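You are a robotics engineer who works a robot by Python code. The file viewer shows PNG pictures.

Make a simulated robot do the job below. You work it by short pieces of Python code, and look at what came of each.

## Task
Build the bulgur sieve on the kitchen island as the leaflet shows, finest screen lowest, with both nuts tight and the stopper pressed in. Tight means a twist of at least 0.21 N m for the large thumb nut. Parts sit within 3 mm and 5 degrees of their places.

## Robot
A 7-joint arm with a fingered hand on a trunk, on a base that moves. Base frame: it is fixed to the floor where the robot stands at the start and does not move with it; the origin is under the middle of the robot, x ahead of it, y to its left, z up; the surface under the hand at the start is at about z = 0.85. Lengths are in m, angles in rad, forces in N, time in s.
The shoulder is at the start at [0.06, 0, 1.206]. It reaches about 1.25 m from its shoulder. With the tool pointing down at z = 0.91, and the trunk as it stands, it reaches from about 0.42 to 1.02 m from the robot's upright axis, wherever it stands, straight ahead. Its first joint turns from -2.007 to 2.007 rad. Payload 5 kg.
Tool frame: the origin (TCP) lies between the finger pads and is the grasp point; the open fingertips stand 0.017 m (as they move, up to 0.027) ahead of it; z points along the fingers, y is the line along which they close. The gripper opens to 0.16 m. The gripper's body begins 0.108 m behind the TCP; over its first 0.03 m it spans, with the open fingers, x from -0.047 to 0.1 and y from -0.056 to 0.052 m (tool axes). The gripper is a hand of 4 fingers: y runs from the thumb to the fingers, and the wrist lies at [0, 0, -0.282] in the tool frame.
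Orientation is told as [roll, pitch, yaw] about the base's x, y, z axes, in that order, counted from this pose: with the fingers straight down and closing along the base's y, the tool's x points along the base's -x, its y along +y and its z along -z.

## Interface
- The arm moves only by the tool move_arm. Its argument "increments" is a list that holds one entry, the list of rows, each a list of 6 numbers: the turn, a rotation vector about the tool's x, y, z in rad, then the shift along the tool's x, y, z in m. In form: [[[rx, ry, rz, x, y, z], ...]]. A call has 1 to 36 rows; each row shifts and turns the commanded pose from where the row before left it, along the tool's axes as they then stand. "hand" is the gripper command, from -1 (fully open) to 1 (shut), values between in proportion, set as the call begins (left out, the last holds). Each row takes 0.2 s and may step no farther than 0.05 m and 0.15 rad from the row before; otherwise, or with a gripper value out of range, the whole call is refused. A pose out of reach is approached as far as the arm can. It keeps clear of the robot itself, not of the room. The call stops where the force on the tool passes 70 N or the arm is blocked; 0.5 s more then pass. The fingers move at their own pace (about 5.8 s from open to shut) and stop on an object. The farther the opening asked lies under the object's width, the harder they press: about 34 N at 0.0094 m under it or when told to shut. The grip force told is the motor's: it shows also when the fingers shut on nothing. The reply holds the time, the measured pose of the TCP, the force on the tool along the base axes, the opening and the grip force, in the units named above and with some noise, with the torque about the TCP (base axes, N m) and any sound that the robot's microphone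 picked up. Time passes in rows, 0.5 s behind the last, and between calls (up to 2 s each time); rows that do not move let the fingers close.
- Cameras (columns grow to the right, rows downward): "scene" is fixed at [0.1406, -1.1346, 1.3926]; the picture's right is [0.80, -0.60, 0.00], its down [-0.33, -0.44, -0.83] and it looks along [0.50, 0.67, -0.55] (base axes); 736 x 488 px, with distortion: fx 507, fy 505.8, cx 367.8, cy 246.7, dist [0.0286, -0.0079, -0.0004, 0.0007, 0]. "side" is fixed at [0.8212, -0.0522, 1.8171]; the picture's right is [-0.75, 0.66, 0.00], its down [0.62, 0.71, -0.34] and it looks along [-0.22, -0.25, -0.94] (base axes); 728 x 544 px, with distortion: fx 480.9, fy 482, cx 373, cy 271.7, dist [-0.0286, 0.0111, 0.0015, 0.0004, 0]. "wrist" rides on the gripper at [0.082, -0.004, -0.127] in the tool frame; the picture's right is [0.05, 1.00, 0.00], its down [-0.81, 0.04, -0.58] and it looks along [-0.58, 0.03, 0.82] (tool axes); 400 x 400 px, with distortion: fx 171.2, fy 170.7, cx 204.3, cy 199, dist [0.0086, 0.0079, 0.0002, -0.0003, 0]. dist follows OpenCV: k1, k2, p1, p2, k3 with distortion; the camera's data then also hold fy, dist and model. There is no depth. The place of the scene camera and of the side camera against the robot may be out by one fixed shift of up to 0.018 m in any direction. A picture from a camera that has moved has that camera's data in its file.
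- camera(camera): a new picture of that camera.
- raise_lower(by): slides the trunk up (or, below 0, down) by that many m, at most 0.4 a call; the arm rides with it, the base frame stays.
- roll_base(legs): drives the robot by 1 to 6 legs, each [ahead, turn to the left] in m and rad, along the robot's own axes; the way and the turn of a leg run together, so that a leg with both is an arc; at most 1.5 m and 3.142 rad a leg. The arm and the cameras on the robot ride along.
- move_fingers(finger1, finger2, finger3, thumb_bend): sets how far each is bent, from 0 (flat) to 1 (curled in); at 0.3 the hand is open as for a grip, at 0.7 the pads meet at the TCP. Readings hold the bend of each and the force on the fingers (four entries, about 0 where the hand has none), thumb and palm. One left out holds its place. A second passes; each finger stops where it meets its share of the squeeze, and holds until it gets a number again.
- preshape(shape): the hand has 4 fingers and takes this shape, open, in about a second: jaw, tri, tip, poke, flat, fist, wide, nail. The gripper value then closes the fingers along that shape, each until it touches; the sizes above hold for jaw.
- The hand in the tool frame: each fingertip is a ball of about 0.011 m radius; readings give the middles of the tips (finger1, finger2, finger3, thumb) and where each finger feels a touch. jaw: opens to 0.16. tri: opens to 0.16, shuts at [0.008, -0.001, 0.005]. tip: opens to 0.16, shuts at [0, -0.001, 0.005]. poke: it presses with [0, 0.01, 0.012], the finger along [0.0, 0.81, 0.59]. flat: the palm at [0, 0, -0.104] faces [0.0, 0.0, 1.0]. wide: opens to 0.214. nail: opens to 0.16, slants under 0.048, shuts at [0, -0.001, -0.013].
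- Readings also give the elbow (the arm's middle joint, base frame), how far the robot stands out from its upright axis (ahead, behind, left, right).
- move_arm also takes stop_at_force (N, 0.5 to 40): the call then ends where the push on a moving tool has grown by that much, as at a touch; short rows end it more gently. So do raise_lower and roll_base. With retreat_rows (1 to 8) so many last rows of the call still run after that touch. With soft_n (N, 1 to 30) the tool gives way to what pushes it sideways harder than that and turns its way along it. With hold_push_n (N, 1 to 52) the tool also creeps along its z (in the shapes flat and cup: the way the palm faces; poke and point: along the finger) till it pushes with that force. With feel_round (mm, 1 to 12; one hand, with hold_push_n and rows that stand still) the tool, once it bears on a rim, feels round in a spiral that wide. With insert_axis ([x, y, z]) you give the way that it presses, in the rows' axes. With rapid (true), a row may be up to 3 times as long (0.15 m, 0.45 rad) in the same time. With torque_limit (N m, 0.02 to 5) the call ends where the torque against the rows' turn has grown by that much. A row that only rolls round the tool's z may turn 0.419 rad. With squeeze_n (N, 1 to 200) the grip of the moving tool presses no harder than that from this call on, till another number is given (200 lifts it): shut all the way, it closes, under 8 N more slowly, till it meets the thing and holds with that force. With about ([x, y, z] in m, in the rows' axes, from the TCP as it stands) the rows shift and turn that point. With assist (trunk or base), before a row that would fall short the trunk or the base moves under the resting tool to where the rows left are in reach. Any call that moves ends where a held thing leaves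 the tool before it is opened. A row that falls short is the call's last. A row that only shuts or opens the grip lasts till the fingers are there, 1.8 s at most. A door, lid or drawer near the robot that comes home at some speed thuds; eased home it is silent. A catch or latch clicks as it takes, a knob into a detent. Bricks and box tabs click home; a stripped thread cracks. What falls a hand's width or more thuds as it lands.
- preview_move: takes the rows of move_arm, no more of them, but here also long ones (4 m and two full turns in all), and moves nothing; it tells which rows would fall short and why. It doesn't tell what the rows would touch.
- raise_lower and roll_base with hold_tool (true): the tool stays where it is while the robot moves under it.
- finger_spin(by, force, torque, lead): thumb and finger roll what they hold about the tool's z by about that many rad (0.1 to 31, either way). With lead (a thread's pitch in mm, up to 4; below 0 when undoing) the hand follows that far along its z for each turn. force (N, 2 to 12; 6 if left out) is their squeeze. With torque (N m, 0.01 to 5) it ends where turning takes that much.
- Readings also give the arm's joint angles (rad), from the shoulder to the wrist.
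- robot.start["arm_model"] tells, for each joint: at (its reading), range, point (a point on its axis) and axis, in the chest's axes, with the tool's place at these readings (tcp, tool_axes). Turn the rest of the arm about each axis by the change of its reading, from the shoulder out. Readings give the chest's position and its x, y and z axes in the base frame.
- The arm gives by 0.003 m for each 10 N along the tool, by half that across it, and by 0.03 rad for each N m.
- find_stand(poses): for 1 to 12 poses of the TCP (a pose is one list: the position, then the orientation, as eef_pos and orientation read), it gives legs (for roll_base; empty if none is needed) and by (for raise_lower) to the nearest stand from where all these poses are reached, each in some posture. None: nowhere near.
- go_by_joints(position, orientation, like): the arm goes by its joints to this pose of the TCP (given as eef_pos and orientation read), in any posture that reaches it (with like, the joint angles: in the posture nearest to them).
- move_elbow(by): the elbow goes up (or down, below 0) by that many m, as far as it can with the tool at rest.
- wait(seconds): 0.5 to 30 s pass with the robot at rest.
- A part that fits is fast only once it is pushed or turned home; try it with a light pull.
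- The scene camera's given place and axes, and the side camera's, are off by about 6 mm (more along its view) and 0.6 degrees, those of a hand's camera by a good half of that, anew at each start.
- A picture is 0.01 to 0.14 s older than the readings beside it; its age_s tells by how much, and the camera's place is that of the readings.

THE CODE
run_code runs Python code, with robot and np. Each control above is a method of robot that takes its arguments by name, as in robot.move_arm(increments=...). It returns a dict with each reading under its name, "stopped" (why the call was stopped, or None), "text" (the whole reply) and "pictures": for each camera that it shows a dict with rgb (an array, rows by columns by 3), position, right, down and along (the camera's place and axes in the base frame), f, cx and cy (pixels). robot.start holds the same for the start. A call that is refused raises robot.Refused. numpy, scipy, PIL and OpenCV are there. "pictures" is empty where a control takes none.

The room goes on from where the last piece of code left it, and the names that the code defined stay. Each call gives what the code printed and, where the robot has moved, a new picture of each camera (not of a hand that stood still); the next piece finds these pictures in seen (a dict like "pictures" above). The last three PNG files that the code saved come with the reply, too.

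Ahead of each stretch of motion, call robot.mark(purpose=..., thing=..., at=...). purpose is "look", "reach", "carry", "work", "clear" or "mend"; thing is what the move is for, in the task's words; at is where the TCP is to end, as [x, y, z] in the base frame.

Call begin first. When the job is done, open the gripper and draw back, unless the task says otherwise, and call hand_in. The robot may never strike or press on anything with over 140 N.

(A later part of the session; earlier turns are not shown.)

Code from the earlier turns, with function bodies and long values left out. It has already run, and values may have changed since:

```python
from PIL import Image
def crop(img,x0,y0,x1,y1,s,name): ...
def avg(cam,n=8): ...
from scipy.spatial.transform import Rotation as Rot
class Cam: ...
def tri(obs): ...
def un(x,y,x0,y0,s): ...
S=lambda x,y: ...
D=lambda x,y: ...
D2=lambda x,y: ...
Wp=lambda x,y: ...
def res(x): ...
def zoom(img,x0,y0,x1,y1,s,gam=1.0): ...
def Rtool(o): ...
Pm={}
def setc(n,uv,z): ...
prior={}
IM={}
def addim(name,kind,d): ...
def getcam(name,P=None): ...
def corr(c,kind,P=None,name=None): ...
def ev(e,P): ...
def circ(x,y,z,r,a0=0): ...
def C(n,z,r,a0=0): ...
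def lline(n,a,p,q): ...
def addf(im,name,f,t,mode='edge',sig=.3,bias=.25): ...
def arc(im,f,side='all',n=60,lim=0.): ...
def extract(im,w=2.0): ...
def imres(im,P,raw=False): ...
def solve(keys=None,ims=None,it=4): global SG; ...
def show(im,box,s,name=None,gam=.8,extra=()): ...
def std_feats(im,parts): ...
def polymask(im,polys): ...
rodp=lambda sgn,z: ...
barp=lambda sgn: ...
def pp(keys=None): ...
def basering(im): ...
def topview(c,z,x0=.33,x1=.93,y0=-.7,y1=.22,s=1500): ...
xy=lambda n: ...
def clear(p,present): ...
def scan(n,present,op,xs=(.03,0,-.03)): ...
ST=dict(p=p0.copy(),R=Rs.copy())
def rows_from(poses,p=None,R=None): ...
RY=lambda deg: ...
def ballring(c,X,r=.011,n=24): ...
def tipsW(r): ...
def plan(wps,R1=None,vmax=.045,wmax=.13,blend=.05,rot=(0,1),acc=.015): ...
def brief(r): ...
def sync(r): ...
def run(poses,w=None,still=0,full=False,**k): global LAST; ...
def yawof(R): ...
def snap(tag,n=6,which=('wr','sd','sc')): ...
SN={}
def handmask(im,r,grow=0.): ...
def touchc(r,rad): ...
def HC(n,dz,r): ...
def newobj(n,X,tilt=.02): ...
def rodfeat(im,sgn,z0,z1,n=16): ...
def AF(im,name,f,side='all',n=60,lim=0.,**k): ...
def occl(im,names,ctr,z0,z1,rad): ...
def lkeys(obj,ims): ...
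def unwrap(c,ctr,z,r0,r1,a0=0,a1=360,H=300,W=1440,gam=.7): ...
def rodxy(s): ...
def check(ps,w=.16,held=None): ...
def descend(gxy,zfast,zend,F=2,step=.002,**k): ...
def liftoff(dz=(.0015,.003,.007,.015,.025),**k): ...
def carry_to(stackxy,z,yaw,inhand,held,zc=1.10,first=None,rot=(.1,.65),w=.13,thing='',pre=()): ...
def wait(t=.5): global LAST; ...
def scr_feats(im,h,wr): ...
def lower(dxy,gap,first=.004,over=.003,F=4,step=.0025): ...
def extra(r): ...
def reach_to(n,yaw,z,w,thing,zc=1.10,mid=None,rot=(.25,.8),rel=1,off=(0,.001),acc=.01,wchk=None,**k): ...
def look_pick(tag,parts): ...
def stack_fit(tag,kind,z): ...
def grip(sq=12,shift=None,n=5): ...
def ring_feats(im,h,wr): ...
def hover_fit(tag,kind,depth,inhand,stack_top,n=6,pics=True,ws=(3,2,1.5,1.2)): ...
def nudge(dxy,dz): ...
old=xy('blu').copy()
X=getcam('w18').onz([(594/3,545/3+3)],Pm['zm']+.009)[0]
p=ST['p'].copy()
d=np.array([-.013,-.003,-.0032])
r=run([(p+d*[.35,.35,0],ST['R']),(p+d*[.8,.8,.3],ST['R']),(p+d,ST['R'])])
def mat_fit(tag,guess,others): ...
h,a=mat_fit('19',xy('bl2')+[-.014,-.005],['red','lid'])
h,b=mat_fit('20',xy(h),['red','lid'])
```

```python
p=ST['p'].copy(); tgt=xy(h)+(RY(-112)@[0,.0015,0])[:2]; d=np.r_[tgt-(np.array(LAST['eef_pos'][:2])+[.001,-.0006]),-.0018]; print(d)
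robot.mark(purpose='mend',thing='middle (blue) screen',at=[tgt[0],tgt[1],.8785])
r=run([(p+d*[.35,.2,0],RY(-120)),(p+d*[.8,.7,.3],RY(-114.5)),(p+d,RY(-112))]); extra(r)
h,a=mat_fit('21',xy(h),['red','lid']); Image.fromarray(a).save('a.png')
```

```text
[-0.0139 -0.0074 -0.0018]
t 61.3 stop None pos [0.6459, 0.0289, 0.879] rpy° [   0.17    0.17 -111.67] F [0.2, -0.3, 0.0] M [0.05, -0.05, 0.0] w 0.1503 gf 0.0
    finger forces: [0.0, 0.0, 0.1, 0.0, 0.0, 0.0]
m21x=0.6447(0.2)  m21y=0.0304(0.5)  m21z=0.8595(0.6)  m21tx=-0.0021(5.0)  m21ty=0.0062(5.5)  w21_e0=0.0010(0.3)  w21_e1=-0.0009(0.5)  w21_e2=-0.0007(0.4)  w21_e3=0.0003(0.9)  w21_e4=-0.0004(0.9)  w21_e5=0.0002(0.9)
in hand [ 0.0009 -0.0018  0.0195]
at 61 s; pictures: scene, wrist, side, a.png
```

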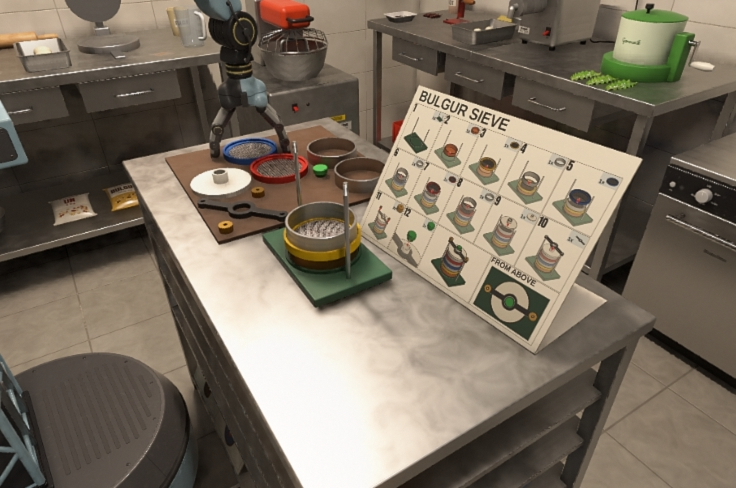

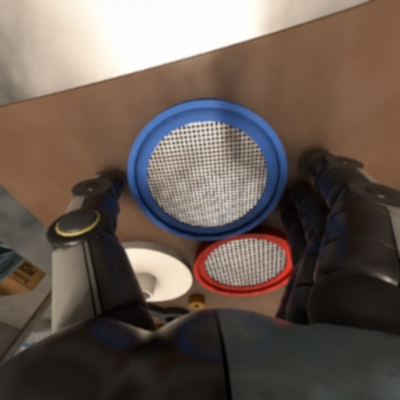

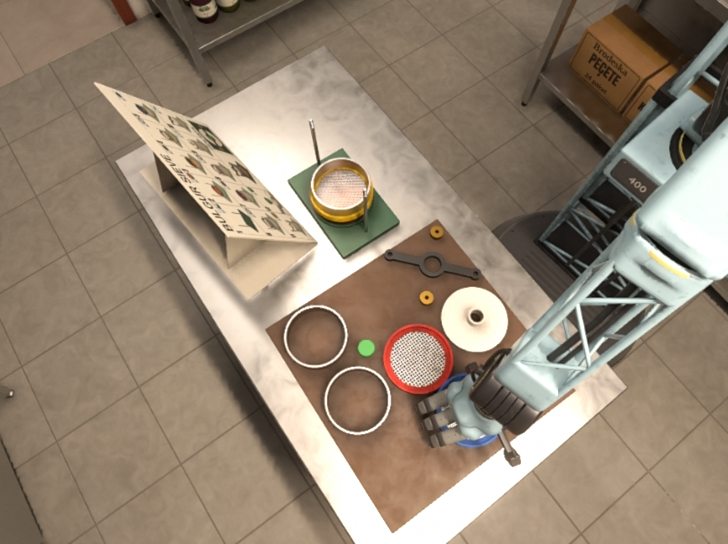

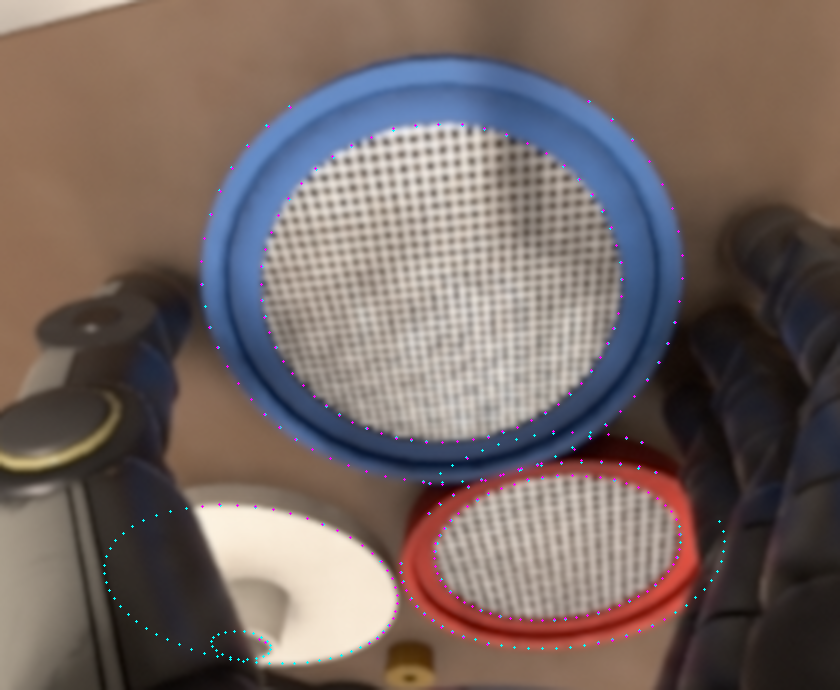

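```python
robot.mark(purpose='reach',thing='middle (blue) screen',at=[float(v) for v in ST['p']])
ok=grip(12); print(ok)
```

```text
t 63.5 stop None pos [0.6459, 0.0287, 0.879] rpy° [   0.06    0.06 -111.84] F [0.4, 0.3, 0.7] M [-0.03, -0.1, 0.02] w 0.1211 gf 11.8
    mean force: [0.11, 0.04, 0.29]
    finger forces: [5.6, 2.6, 5.8, 0.0, 13.2, 0.0]
    touch: [[0.0281, 0.06, 0.0058], [-0.0005, 0.0701, 0.009], [-0.0283, 0.0587, 0.0059], [-0.0002, -0.0689, 0.0019]]
True
at 64 s; pictures: scene, wrist, side
```

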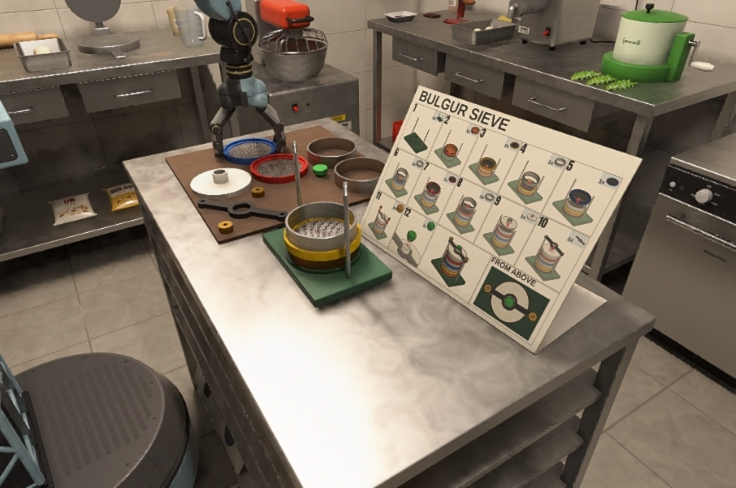

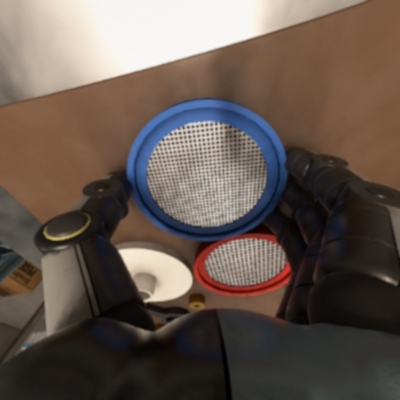

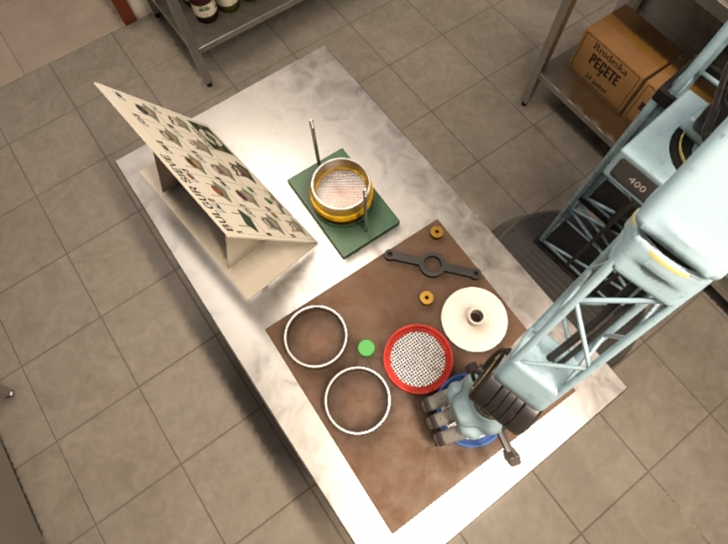

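```python
def plan(wps,R1=None,vmax=.045,wmax=.13,blend=.05,rot=(0,1),acc=.012,dec=.004):
    P=[ST['p']]+[np.array(w,float) for w in wps]; pts=[P[0]]
    for i in range(1,len(P)-1):
        a,b,c=P[i-1],P[i],P[i+1]; la,lc=np.linalg.norm(a-b),np.linalg.norm(c-b); bl=blend[i-1] if hasattr(blend,'__len__') else blend
        A=b+(a-b)/la*min(bl,la*(.5 if i>1 else .8)); Cc=b+(c-b)/lc*min(bl,lc*(.5 if i<len(P)-2 else .8))
        for t in np.linspace(0,1,20): pts.append((1-t)**2*A+2*t*(1-t)*b+t*t*Cc)
    pts.append(P[-1]); pts=np.array(pts); s=np.r_[0,np.cumsum(np.linalg.norm(np.diff(pts,axis=0),axis=1)+1e-9)]; L=s[-1]
    R1=ST['R'] if R1 is None else R1; rv=Rot.from_matrix(ST['R'].T@R1).as_rotvec(); ang=np.linalg.norm(rv)
    u=np.linspace(0,1,4001); g=np.clip((u-rot[0])/(rot[1]-rot[0]),0,1)
    dg=np.minimum(1,np.minimum(g,1-g)/.2); g=np.cumsum(dg); g/=g[-1]
    um=(u[1:]+u[:-1])/2; v=np.minimum(vmax,np.minimum(np.sqrt(2*acc*L*um),np.sqrt(2*dec*L*(1-um))))
    e=np.r_[0,np.cumsum(((L*np.diff(u)/v)**4+(ang*np.diff(g)/wmax)**4)**.25)]; n=int(np.ceil(e[-1]))
    uu=np.interp(np.arange(1,n+1)/n*e[-1],e,u)
    return [(np.array([np.interp(x*L,s,pts[:,j]) for j in range(3)]),ST['R']@Rot.from_rotvec(rv*np.interp(x,u,g)).as_matrix()) for x in uu]
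p=ST['p']; ringc=xy('b')+[-.0016,-.0011]
r=carry_to(ringc-[.001,-.0007],.9415+.006+.019,-124,[0,-.0016],(.069,.02),zc=1.10,first=[(p[0],p[1]+.004,.99),(.585,-.25,1.10)],thing='middle (blue) screen',pre=(.002,))
if r: h=hover_fit('22','scr',.019,[0,-.0016],.9415); print('cmd',ST['p'],'to ring',xy(h)-ringc)
```

```text
rows 26 clear rods (np.float64(0.017), 18) leaflet (np.float64(0.064), 25)
clock: 69.1
eef_pos: [0.5382, -0.4722, 0.9646]
orientation: [-0.002, 0.007, -2.159]
force: [0.6, -0.3, -0.7]
moment: [0.0, -0.01, 0.02]
grip_width: 0.1202
grasp_force: 12.1
shape: jaw
bend: [0.42, 0.38, 0.42, 0.39]
finger forces: [6.0, 1.9, 6.1, 0.1, 14.0, 0.0]
fingertips: [[0.0303, 0.0676, 0.0055], [0.0, 0.0744, 0.0078], [-0.0297, 0.0657, 0.0059], [0.0003, -0.0798, 0.0041]]
touch: [[0.0281, 0.0599, 0.0061], [0.0, 0.0645, 0.0063], [-0.0288, 0.0579, 0.0064], [0.0, -0.0698, 0.003]]
joint angles: [0.775, 0.667, -0.009, 1.775, 0.014, 0.703, -0.204]
elbow: [0.3039, -0.2381, 1.5722]
joints allow a turn about the tool's z of: [4.014, -3.665]
trunk travel left (down, up): [-0.561, 0.429]
robot x, y, heading: [0.0006, -0.0003, 0.002]
stands out: [0.638, 0.31, 0.35, 0.559]
chest position: [0.0011, 0.0004, 1.2066]
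chest axes: [[1.0, 0.0, -0.0002], [0.0, 1.0, 0.0003], [0.0002, -0.0003, 1.0]]
h22x=0.5362(0.1)  h22y=-0.4709(0.2)  h22z=0.9465(0.3)  h22tx=0.0129(3.0)  h22ty=0.0046(3.2)  w22_e0=-0.0006(0.2)  w22_e1=-0.0005(0.2)  w22_e2=0.0007(0.3)  w22_e3=-0.0006(0.8)  w22_e4=-0.0000(0.8)  w22_e5=-0.0002(0.8)
(np.float64(55.35759259171707), 377)
offset from base centre [-0.0023 -0.0005] bottom over stack top 0.005 in hand [-0.0002 -0.0023  0.0181]
cmd [ 0.5372 -0.4717  0.9665] to ring [-0.0007  0.0006]
at 69 s; pictures: scene, wrist, side, a.png, b.png
```

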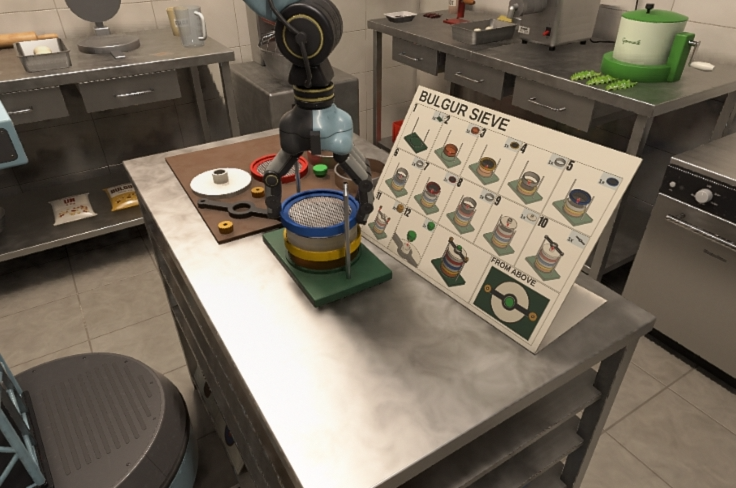

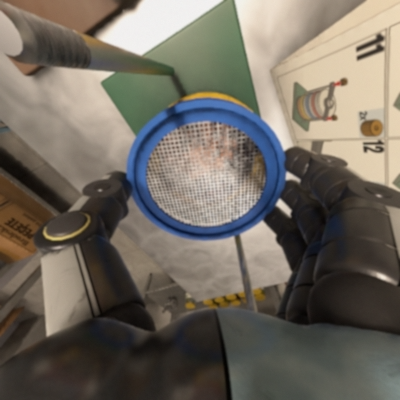

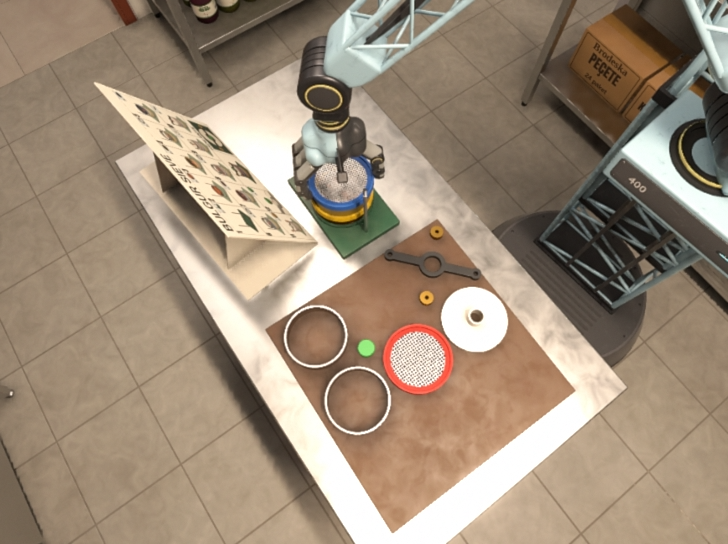

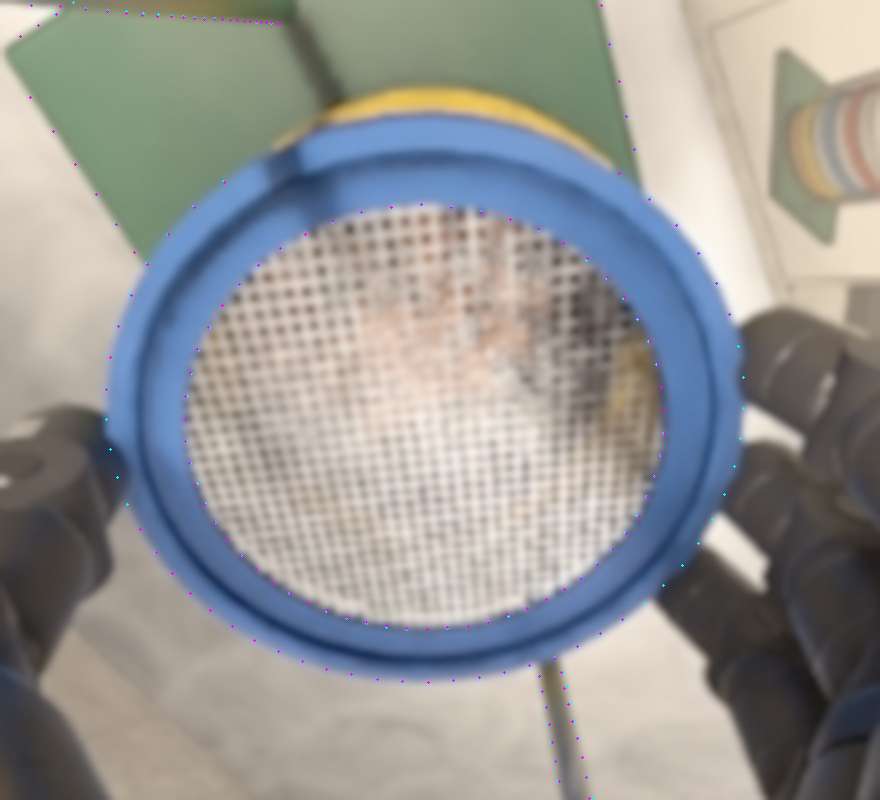

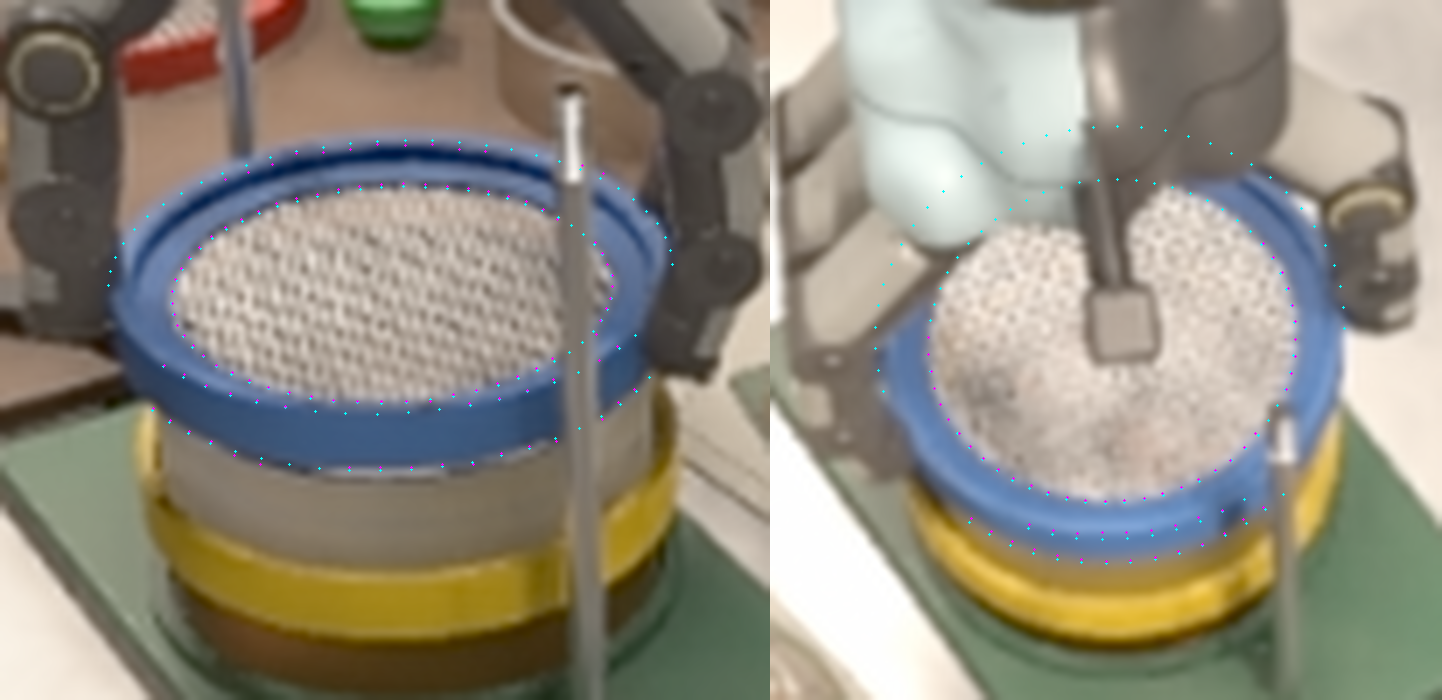

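```python
r,d=lower([.0008,-.0003],.0092,first=.002,over=.004,F=5,step=.002)
h=hover_fit('23','scr',.018,[0,-.002],.9415); print('to ring',xy(h)-ringc)
```

```text
t 71.1 stop None pos [0.5383, -0.472, 0.9534] rpy° [   0.23    0.17 -123.64] F [0.0, 0.4, 2.2] M [-0.12, -0.11, -0.03] w 0.1203 gf 11.6
moved [ 0.0001  0.0002 -0.0112] wanted [ 0.0008 -0.0003 -0.0092]
    finger forces: [6.2, 1.9, 6.1, 0.0, 14.2, 0.1]
    touch: [[0.0284, 0.0594, 0.0062], [-0.0004, 0.0649, 0.0065], [-0.0283, 0.0582, 0.0058], [0.0009, -0.0703, 0.0025]]
h23x=0.5368(0.1)  h23y=-0.4715(0.2)  h23z=0.9349(0.3)  h23tx=0.0044(3.0)  h23ty=0.0033(3.3)  w23_e0=0.0008(0.2)  w23_e1=0.0009(0.2)  w23_e2=0.0011(0.3)  w23_e3=-0.0002(0.8)  w23_e4=-0.0001(0.8)  w23_e5=-0.0001(0.8)
(np.float64(31.75935286527728), 353)
offset from base centre [-0.0017 -0.0011] bottom over stack top -0.0066 in hand [-0.0005 -0.0016  0.0185]
to ring [-0.0001  0.    ]
at 71 s; pictures: scene, wrist, side, a.png, b.png
```

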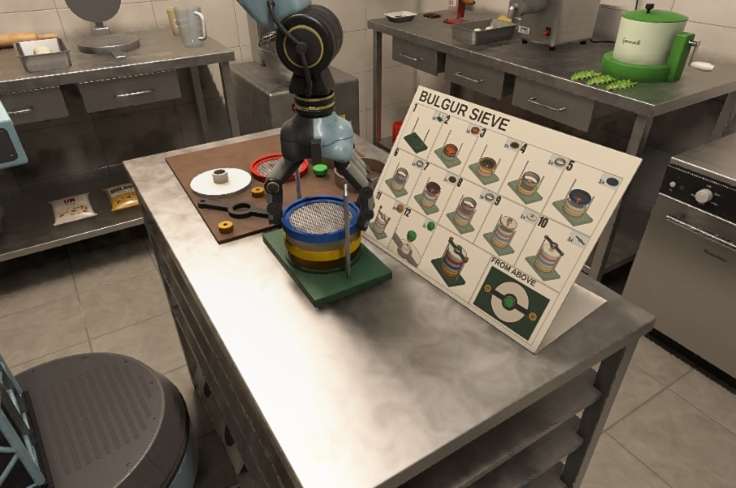

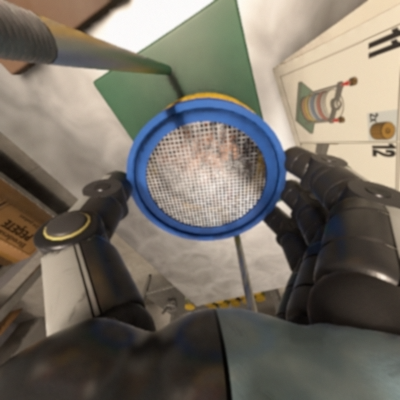

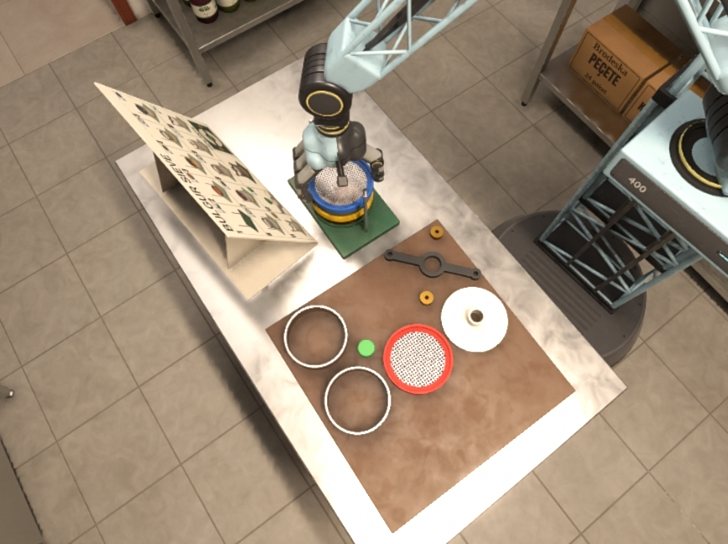

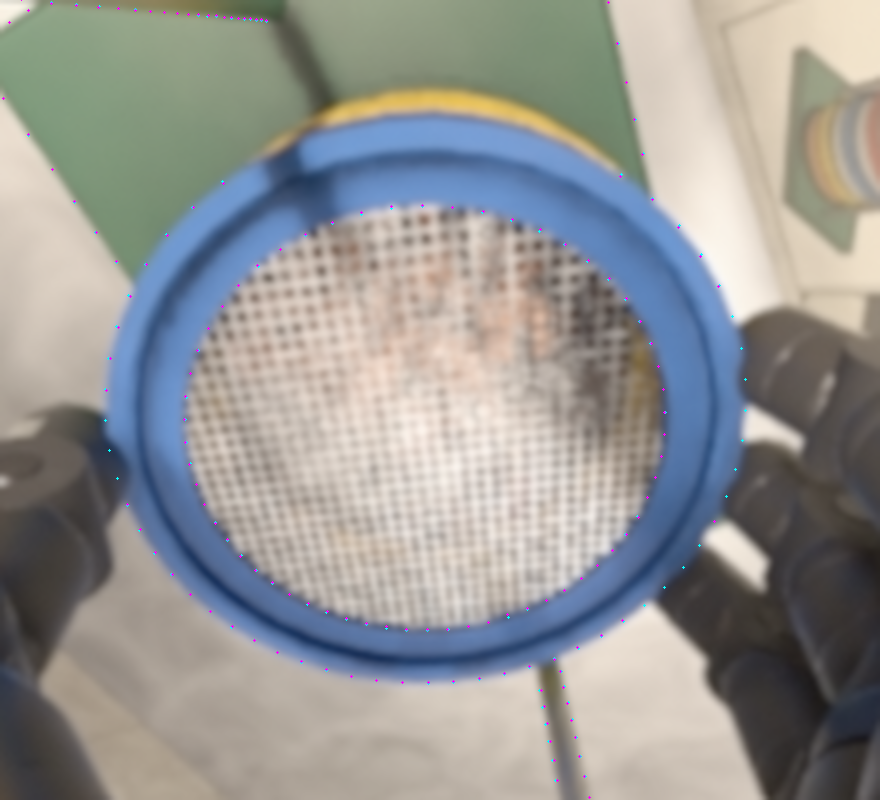

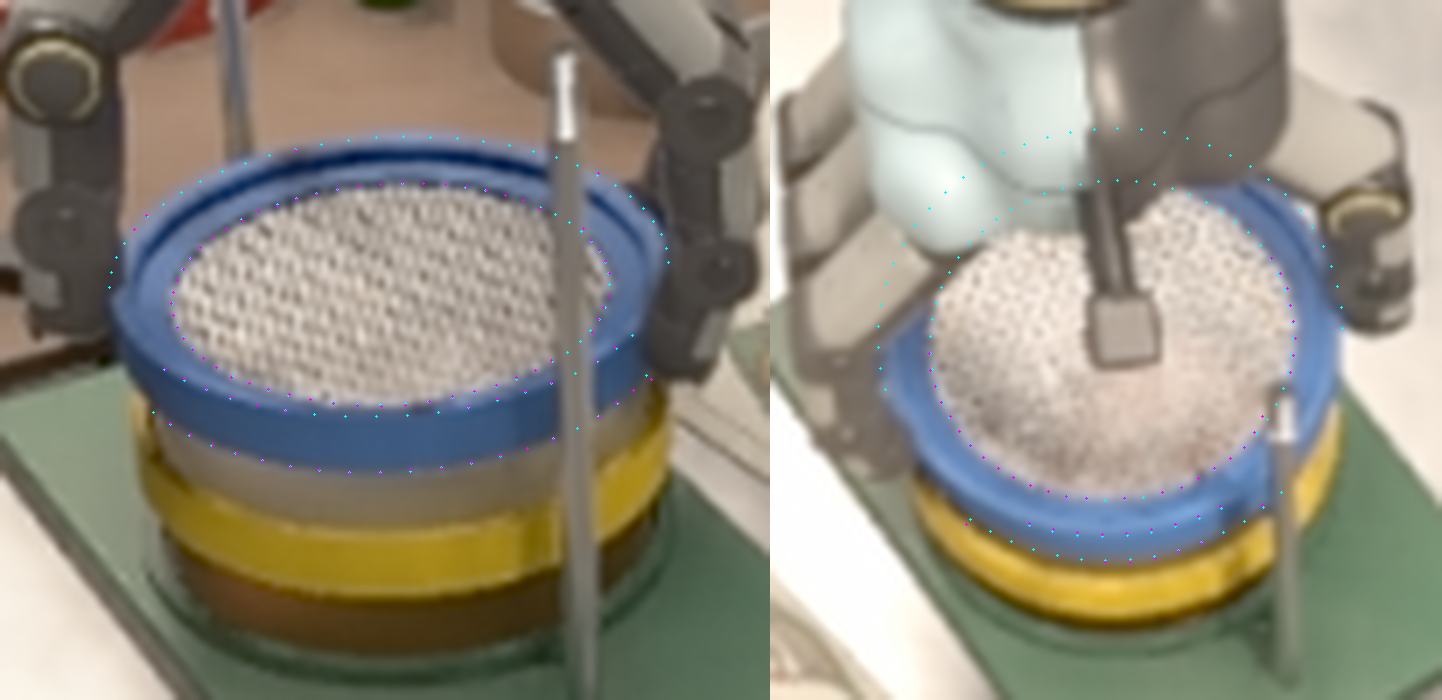

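```python
nudge([.002,.0013],.0008)
h=hover_fit('24','scr',.018,[0,-.002],.9415,pics=False); extra(LAST)
Image.fromarray(np.vstack([zoom(SN[t]['wr']['rgb'],0,0,130,90,8,.8) for t in('22','23')])).save('c.png')
```

```text
t 71.9 stop None pos [0.5405, -0.4716, 0.9531] rpy° [   0.17    0.17 -123.76] F [-0.2, -0.1, 1.7] M [-0.07, -0.05, 0.02] w 0.1203 gf 12.2
moved [ 0.0022  0.0004 -0.0003] wanted [0.002  0.0013 0.0008]
h24x=0.5383(0.1)  h24y=-0.4706(0.2)  h24z=0.9349(0.3)  h24tx=0.0054(3.1)  h24ty=0.0040(3.3)  w24_e0=0.0002(0.2)  w24_e1=-0.0006(0.1)  w24_e2=0.0014(0.3)  w24_e3=-0.0006(0.7)  w24_e4=-0.0006(0.8)  w24_e5=-0.0001(0.8)
(np.float64(34.0671471797598), 343)
offset from base centre [-0.0002 -0.0002] bottom over stack top -0.0066 in hand [-0.0005 -0.0024  0.0182]
    finger forces: [6.1, 1.8, 6.1, 0.1, 14.4, 0.0]
    touch: [[0.0275, 0.0597, 0.0055], [0.0, 0.0655, 0.0061], [-0.0282, 0.0583, 0.0059], [-0.0003, -0.0703, 0.0017]]
at 72 s; pictures: scene, wrist, side, c.png
```

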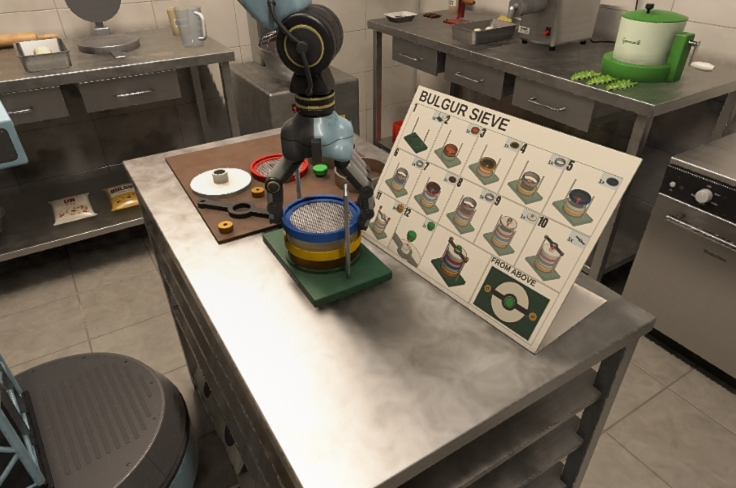

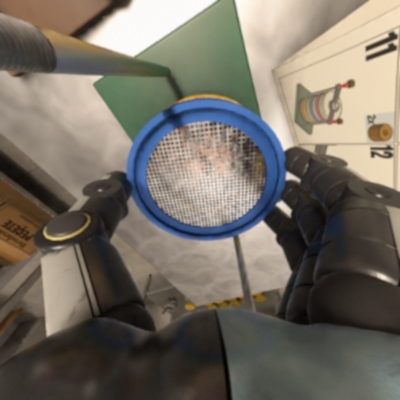

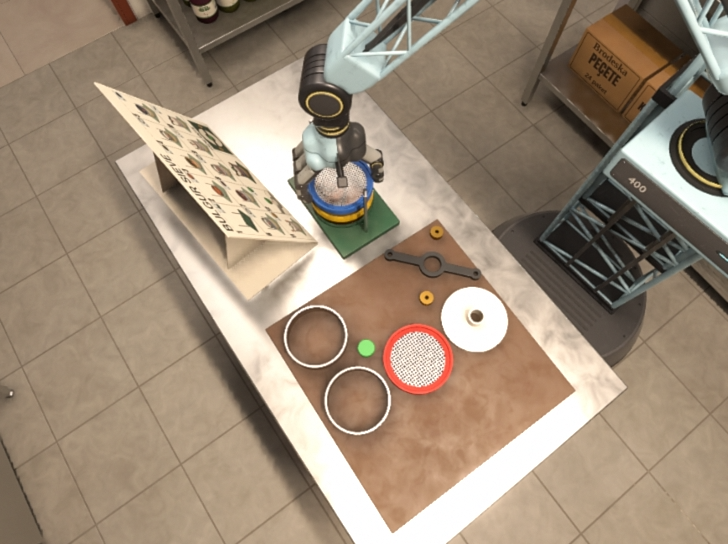

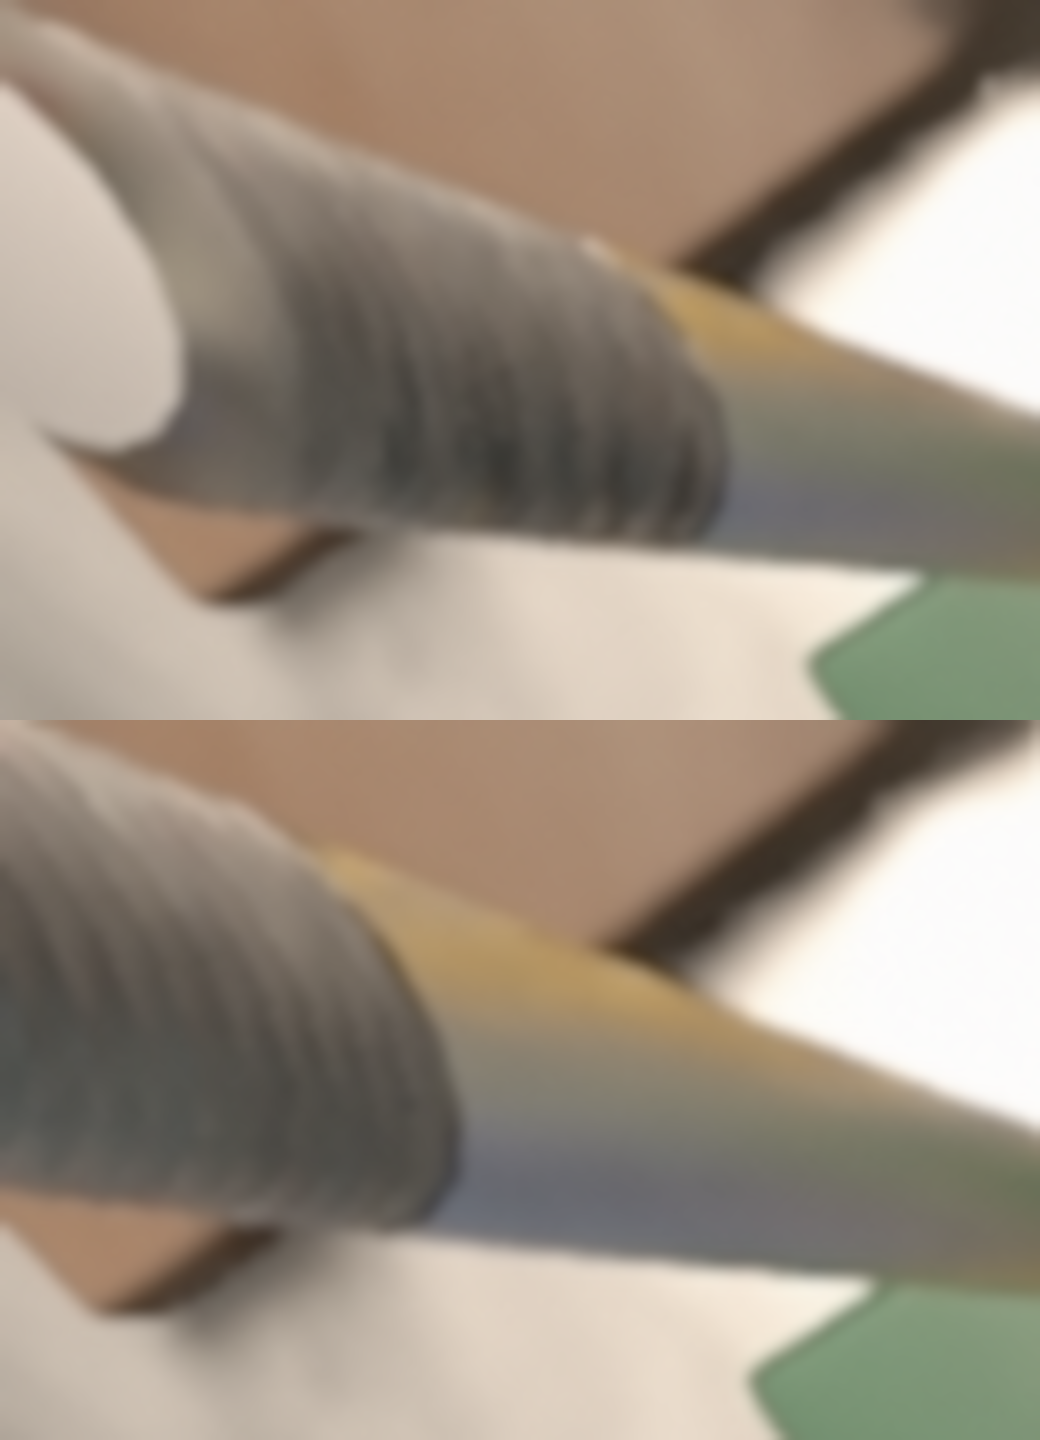

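```python
r=reach_to('r1',-112,.886,.149,'steel spacer ring',zc=1.095,mid=[(.62,-.34,1.095)],off=(0,.0015))
if r:
    s25=snap('25'); look_pick('25',['r1','red','lid','stp','nA','nB','bar']); k25=stack_fit('25','scr',.9349)
```

```text
rows 22 clear rods (np.float64(0.025), 0) leaflet (np.float64(0.041), 10)
t 77.9 stop None pos [0.7776, -0.2694, 0.885] rpy° [  -0.06    0.11 -111.78] F [-1.3, -0.1, -0.7] M [0.02, 0.02, 0.0] w 0.1484 gf 0.0
    finger forces: [0.1, 0.0, 0.0, 0.1, 0.0, 0.0]
err [ 0.0003 -0.0001 -0.001 ]
w25_e0=0.0006(0.2)  w25_e1=-0.0004(0.2)  w25_e2=-0.0006(0.2)  w25_e3=-0.0001(0.9)  w25_e4=-0.0002(1.0)  w25_e5=0.0000(0.9)
k25x=0.5388(0.2)  k25y=-0.4706(0.3)  k25z=0.9353(0.3)  k25tx=-0.0018(3.4)  k25ty=-0.0005(4.1)
(np.float64(18.021132299230693), 204) stack part offset [ 0.0002 -0.0001]
at 78 s; pictures: scene, wrist, side, a.png, b.png
```

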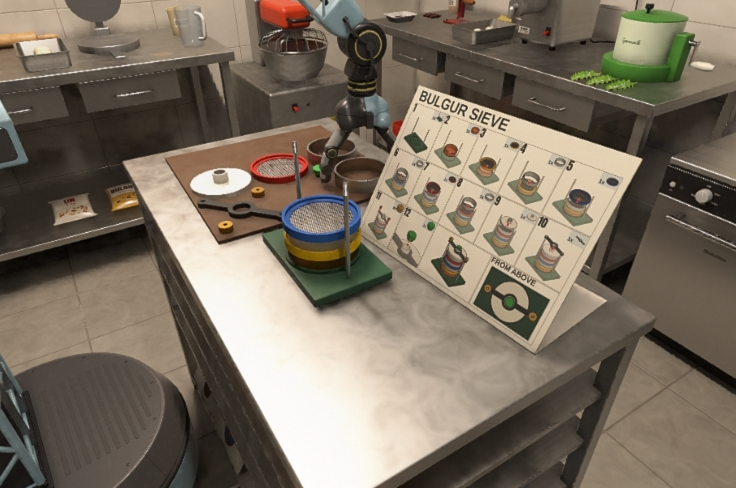

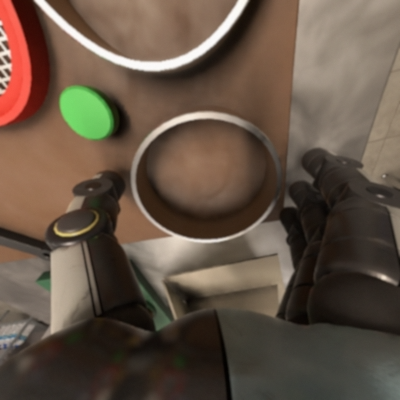

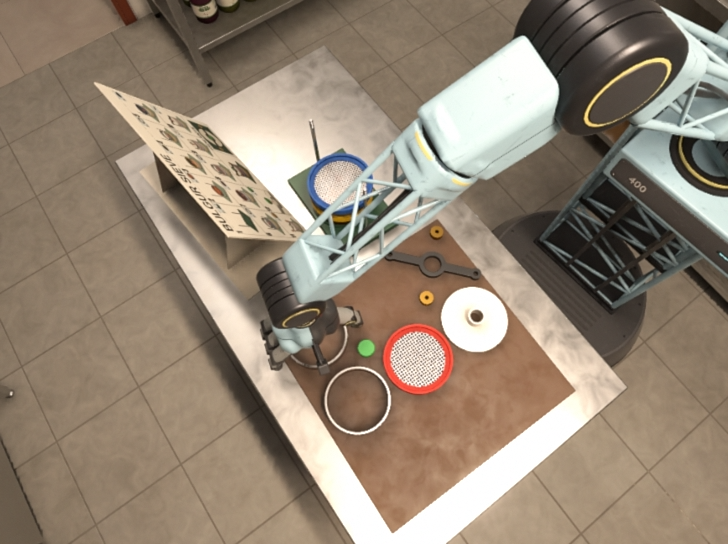

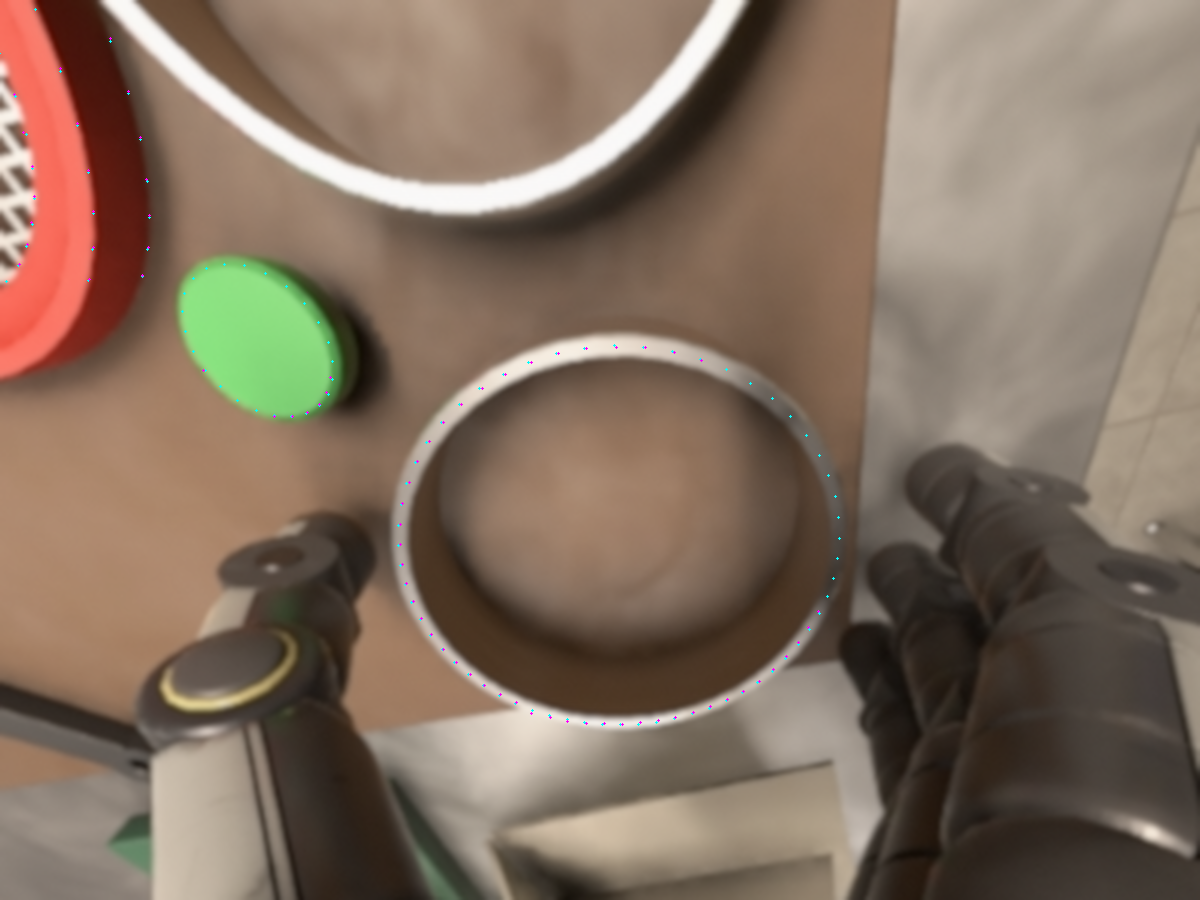

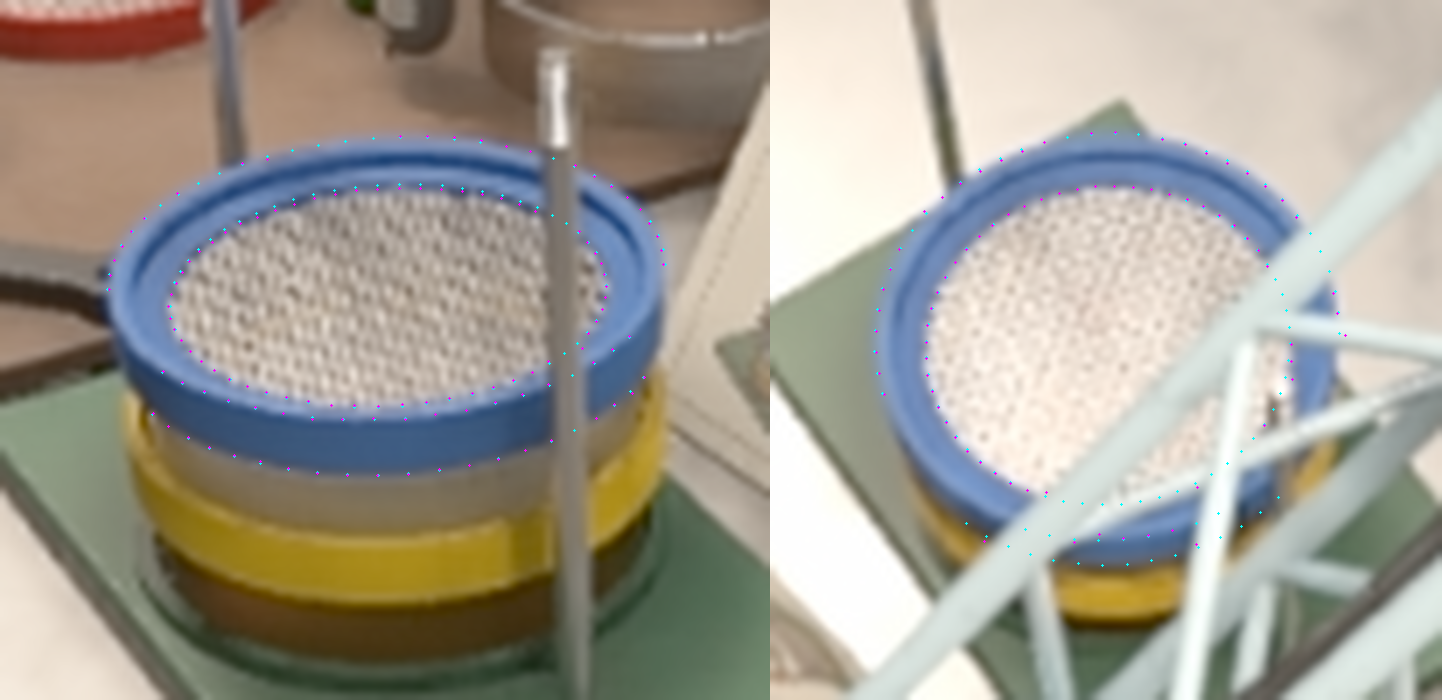

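```python
if grip(12):
    ih,_=touchc(LAST,.0612); dep=LAST['eef_pos'][2]-.8598; print(ih,_,dep)
    p=ST['p']
    r=carry_to(xy('b')-[.0005,-.0003],.9507+.007+dep,-78,[0,-.002],(.062,.03),zc=1.105,first=[(p[0],p[1],.97),(.66,-.315,1.105)],thing='steel spacer ring',pre=(.003,))
    if r: h=hover_fit('26','ring',dep,[0,-.002],.9507); print('cmd',ST['p'],'to stack',xy(h)-xy(k25))
```

```text
t 80.3 stop None pos [0.7774, -0.2693, 0.8851] rpy° [  -0.06    0.11 -111.78] F [-0.2, -0.1, -0.3] M [-0.01, 0.0, 0.01] w 0.1083 gf 12.2
    mean force: [0.13, -0.05, 0.05]
    finger forces: [4.6, 4.4, 3.9, 0.0, 13.2, 0.0]
    touch: [[0.0276, 0.0539, 0.006], [-0.0013, 0.0597, 0.0059], [-0.0266, 0.0514, 0.0061], [0.0013, -0.0643, -0.0006]]
[ 0.0028 -0.0022] [ 0.0001  0.0008 -0.0001  0.0009] 0.02529999999999999
rows 22 clear rods (np.float64(0.02), 14) leaflet (np.float64(0.069), 21)
clock: 85.0
eef_pos: [0.5388, -0.4707, 0.9805]
orientation: [0.001, -0.001, -1.361]
force: [-0.1, -0.1, -0.9]
moment: [0.0, -0.06, 0.0]
grip_width: 0.1083
grasp_force: 12.1
shape: jaw
bend: [0.45, 0.41, 0.46, 0.41]
finger forces: [4.5, 4.3, 4.0, 0.0, 13.1, 0.1]
fingertips: [[0.0301, 0.0609, 0.0062], [0.0002, 0.0682, 0.0073], [-0.0305, 0.0601, 0.0065], [0.0003, -0.0743, 0.004]]
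touch: [[0.0274, 0.0543, 0.0056], [-0.001, 0.0601, 0.0072], [-0.0265, 0.0516, 0.0053], [0.0011, -0.0636, -0.0006]]
joint angles: [0.902, 0.649, 0.168, 1.773, -0.15, 0.73, -0.866]
elbow: [0.274, -0.2598, 1.5768]
joints allow a turn about the tool's z of: [4.887, -2.793]
trunk travel left (down, up): [-0.561, 0.429]
robot x, y, heading: [0.0006, -0.0003, 0.002]
stands out: [0.636, 0.31, 0.35, 0.539]
chest position: [-0.0003, 0.0, 1.2064]
chest axes: [[1.0, 0.0, -0.0001], [0.0, 1.0, 0.0002], [0.0001, -0.0002, 1.0]]
h26x=0.5369(0.2)  h26y=-0.4710(0.2)  h26z=0.9549(0.4)  h26tx=-0.0038(3.3)  h26ty=0.0040(3.5)  w26_e0=-0.0012(0.2)  w26_e1=0.0006(0.2)  w26_e2=0.0001(0.4)  w26_e3=-0.0009(0.7)  w26_e4=-0.0007(0.8)  w26_e5=-0.0011(0.8)
(np.float64(43.511073160447154), 256)
offset from base centre [-0.0016 -0.0006] bottom over stack top 0.0042 in hand [ 0.0001 -0.0019  0.0256]
cmd [ 0.54   -0.4697  0.983 ] to stack [-0.0018 -0.0004]
at 85 s; pictures: scene, wrist, side, a.png, b.png
```

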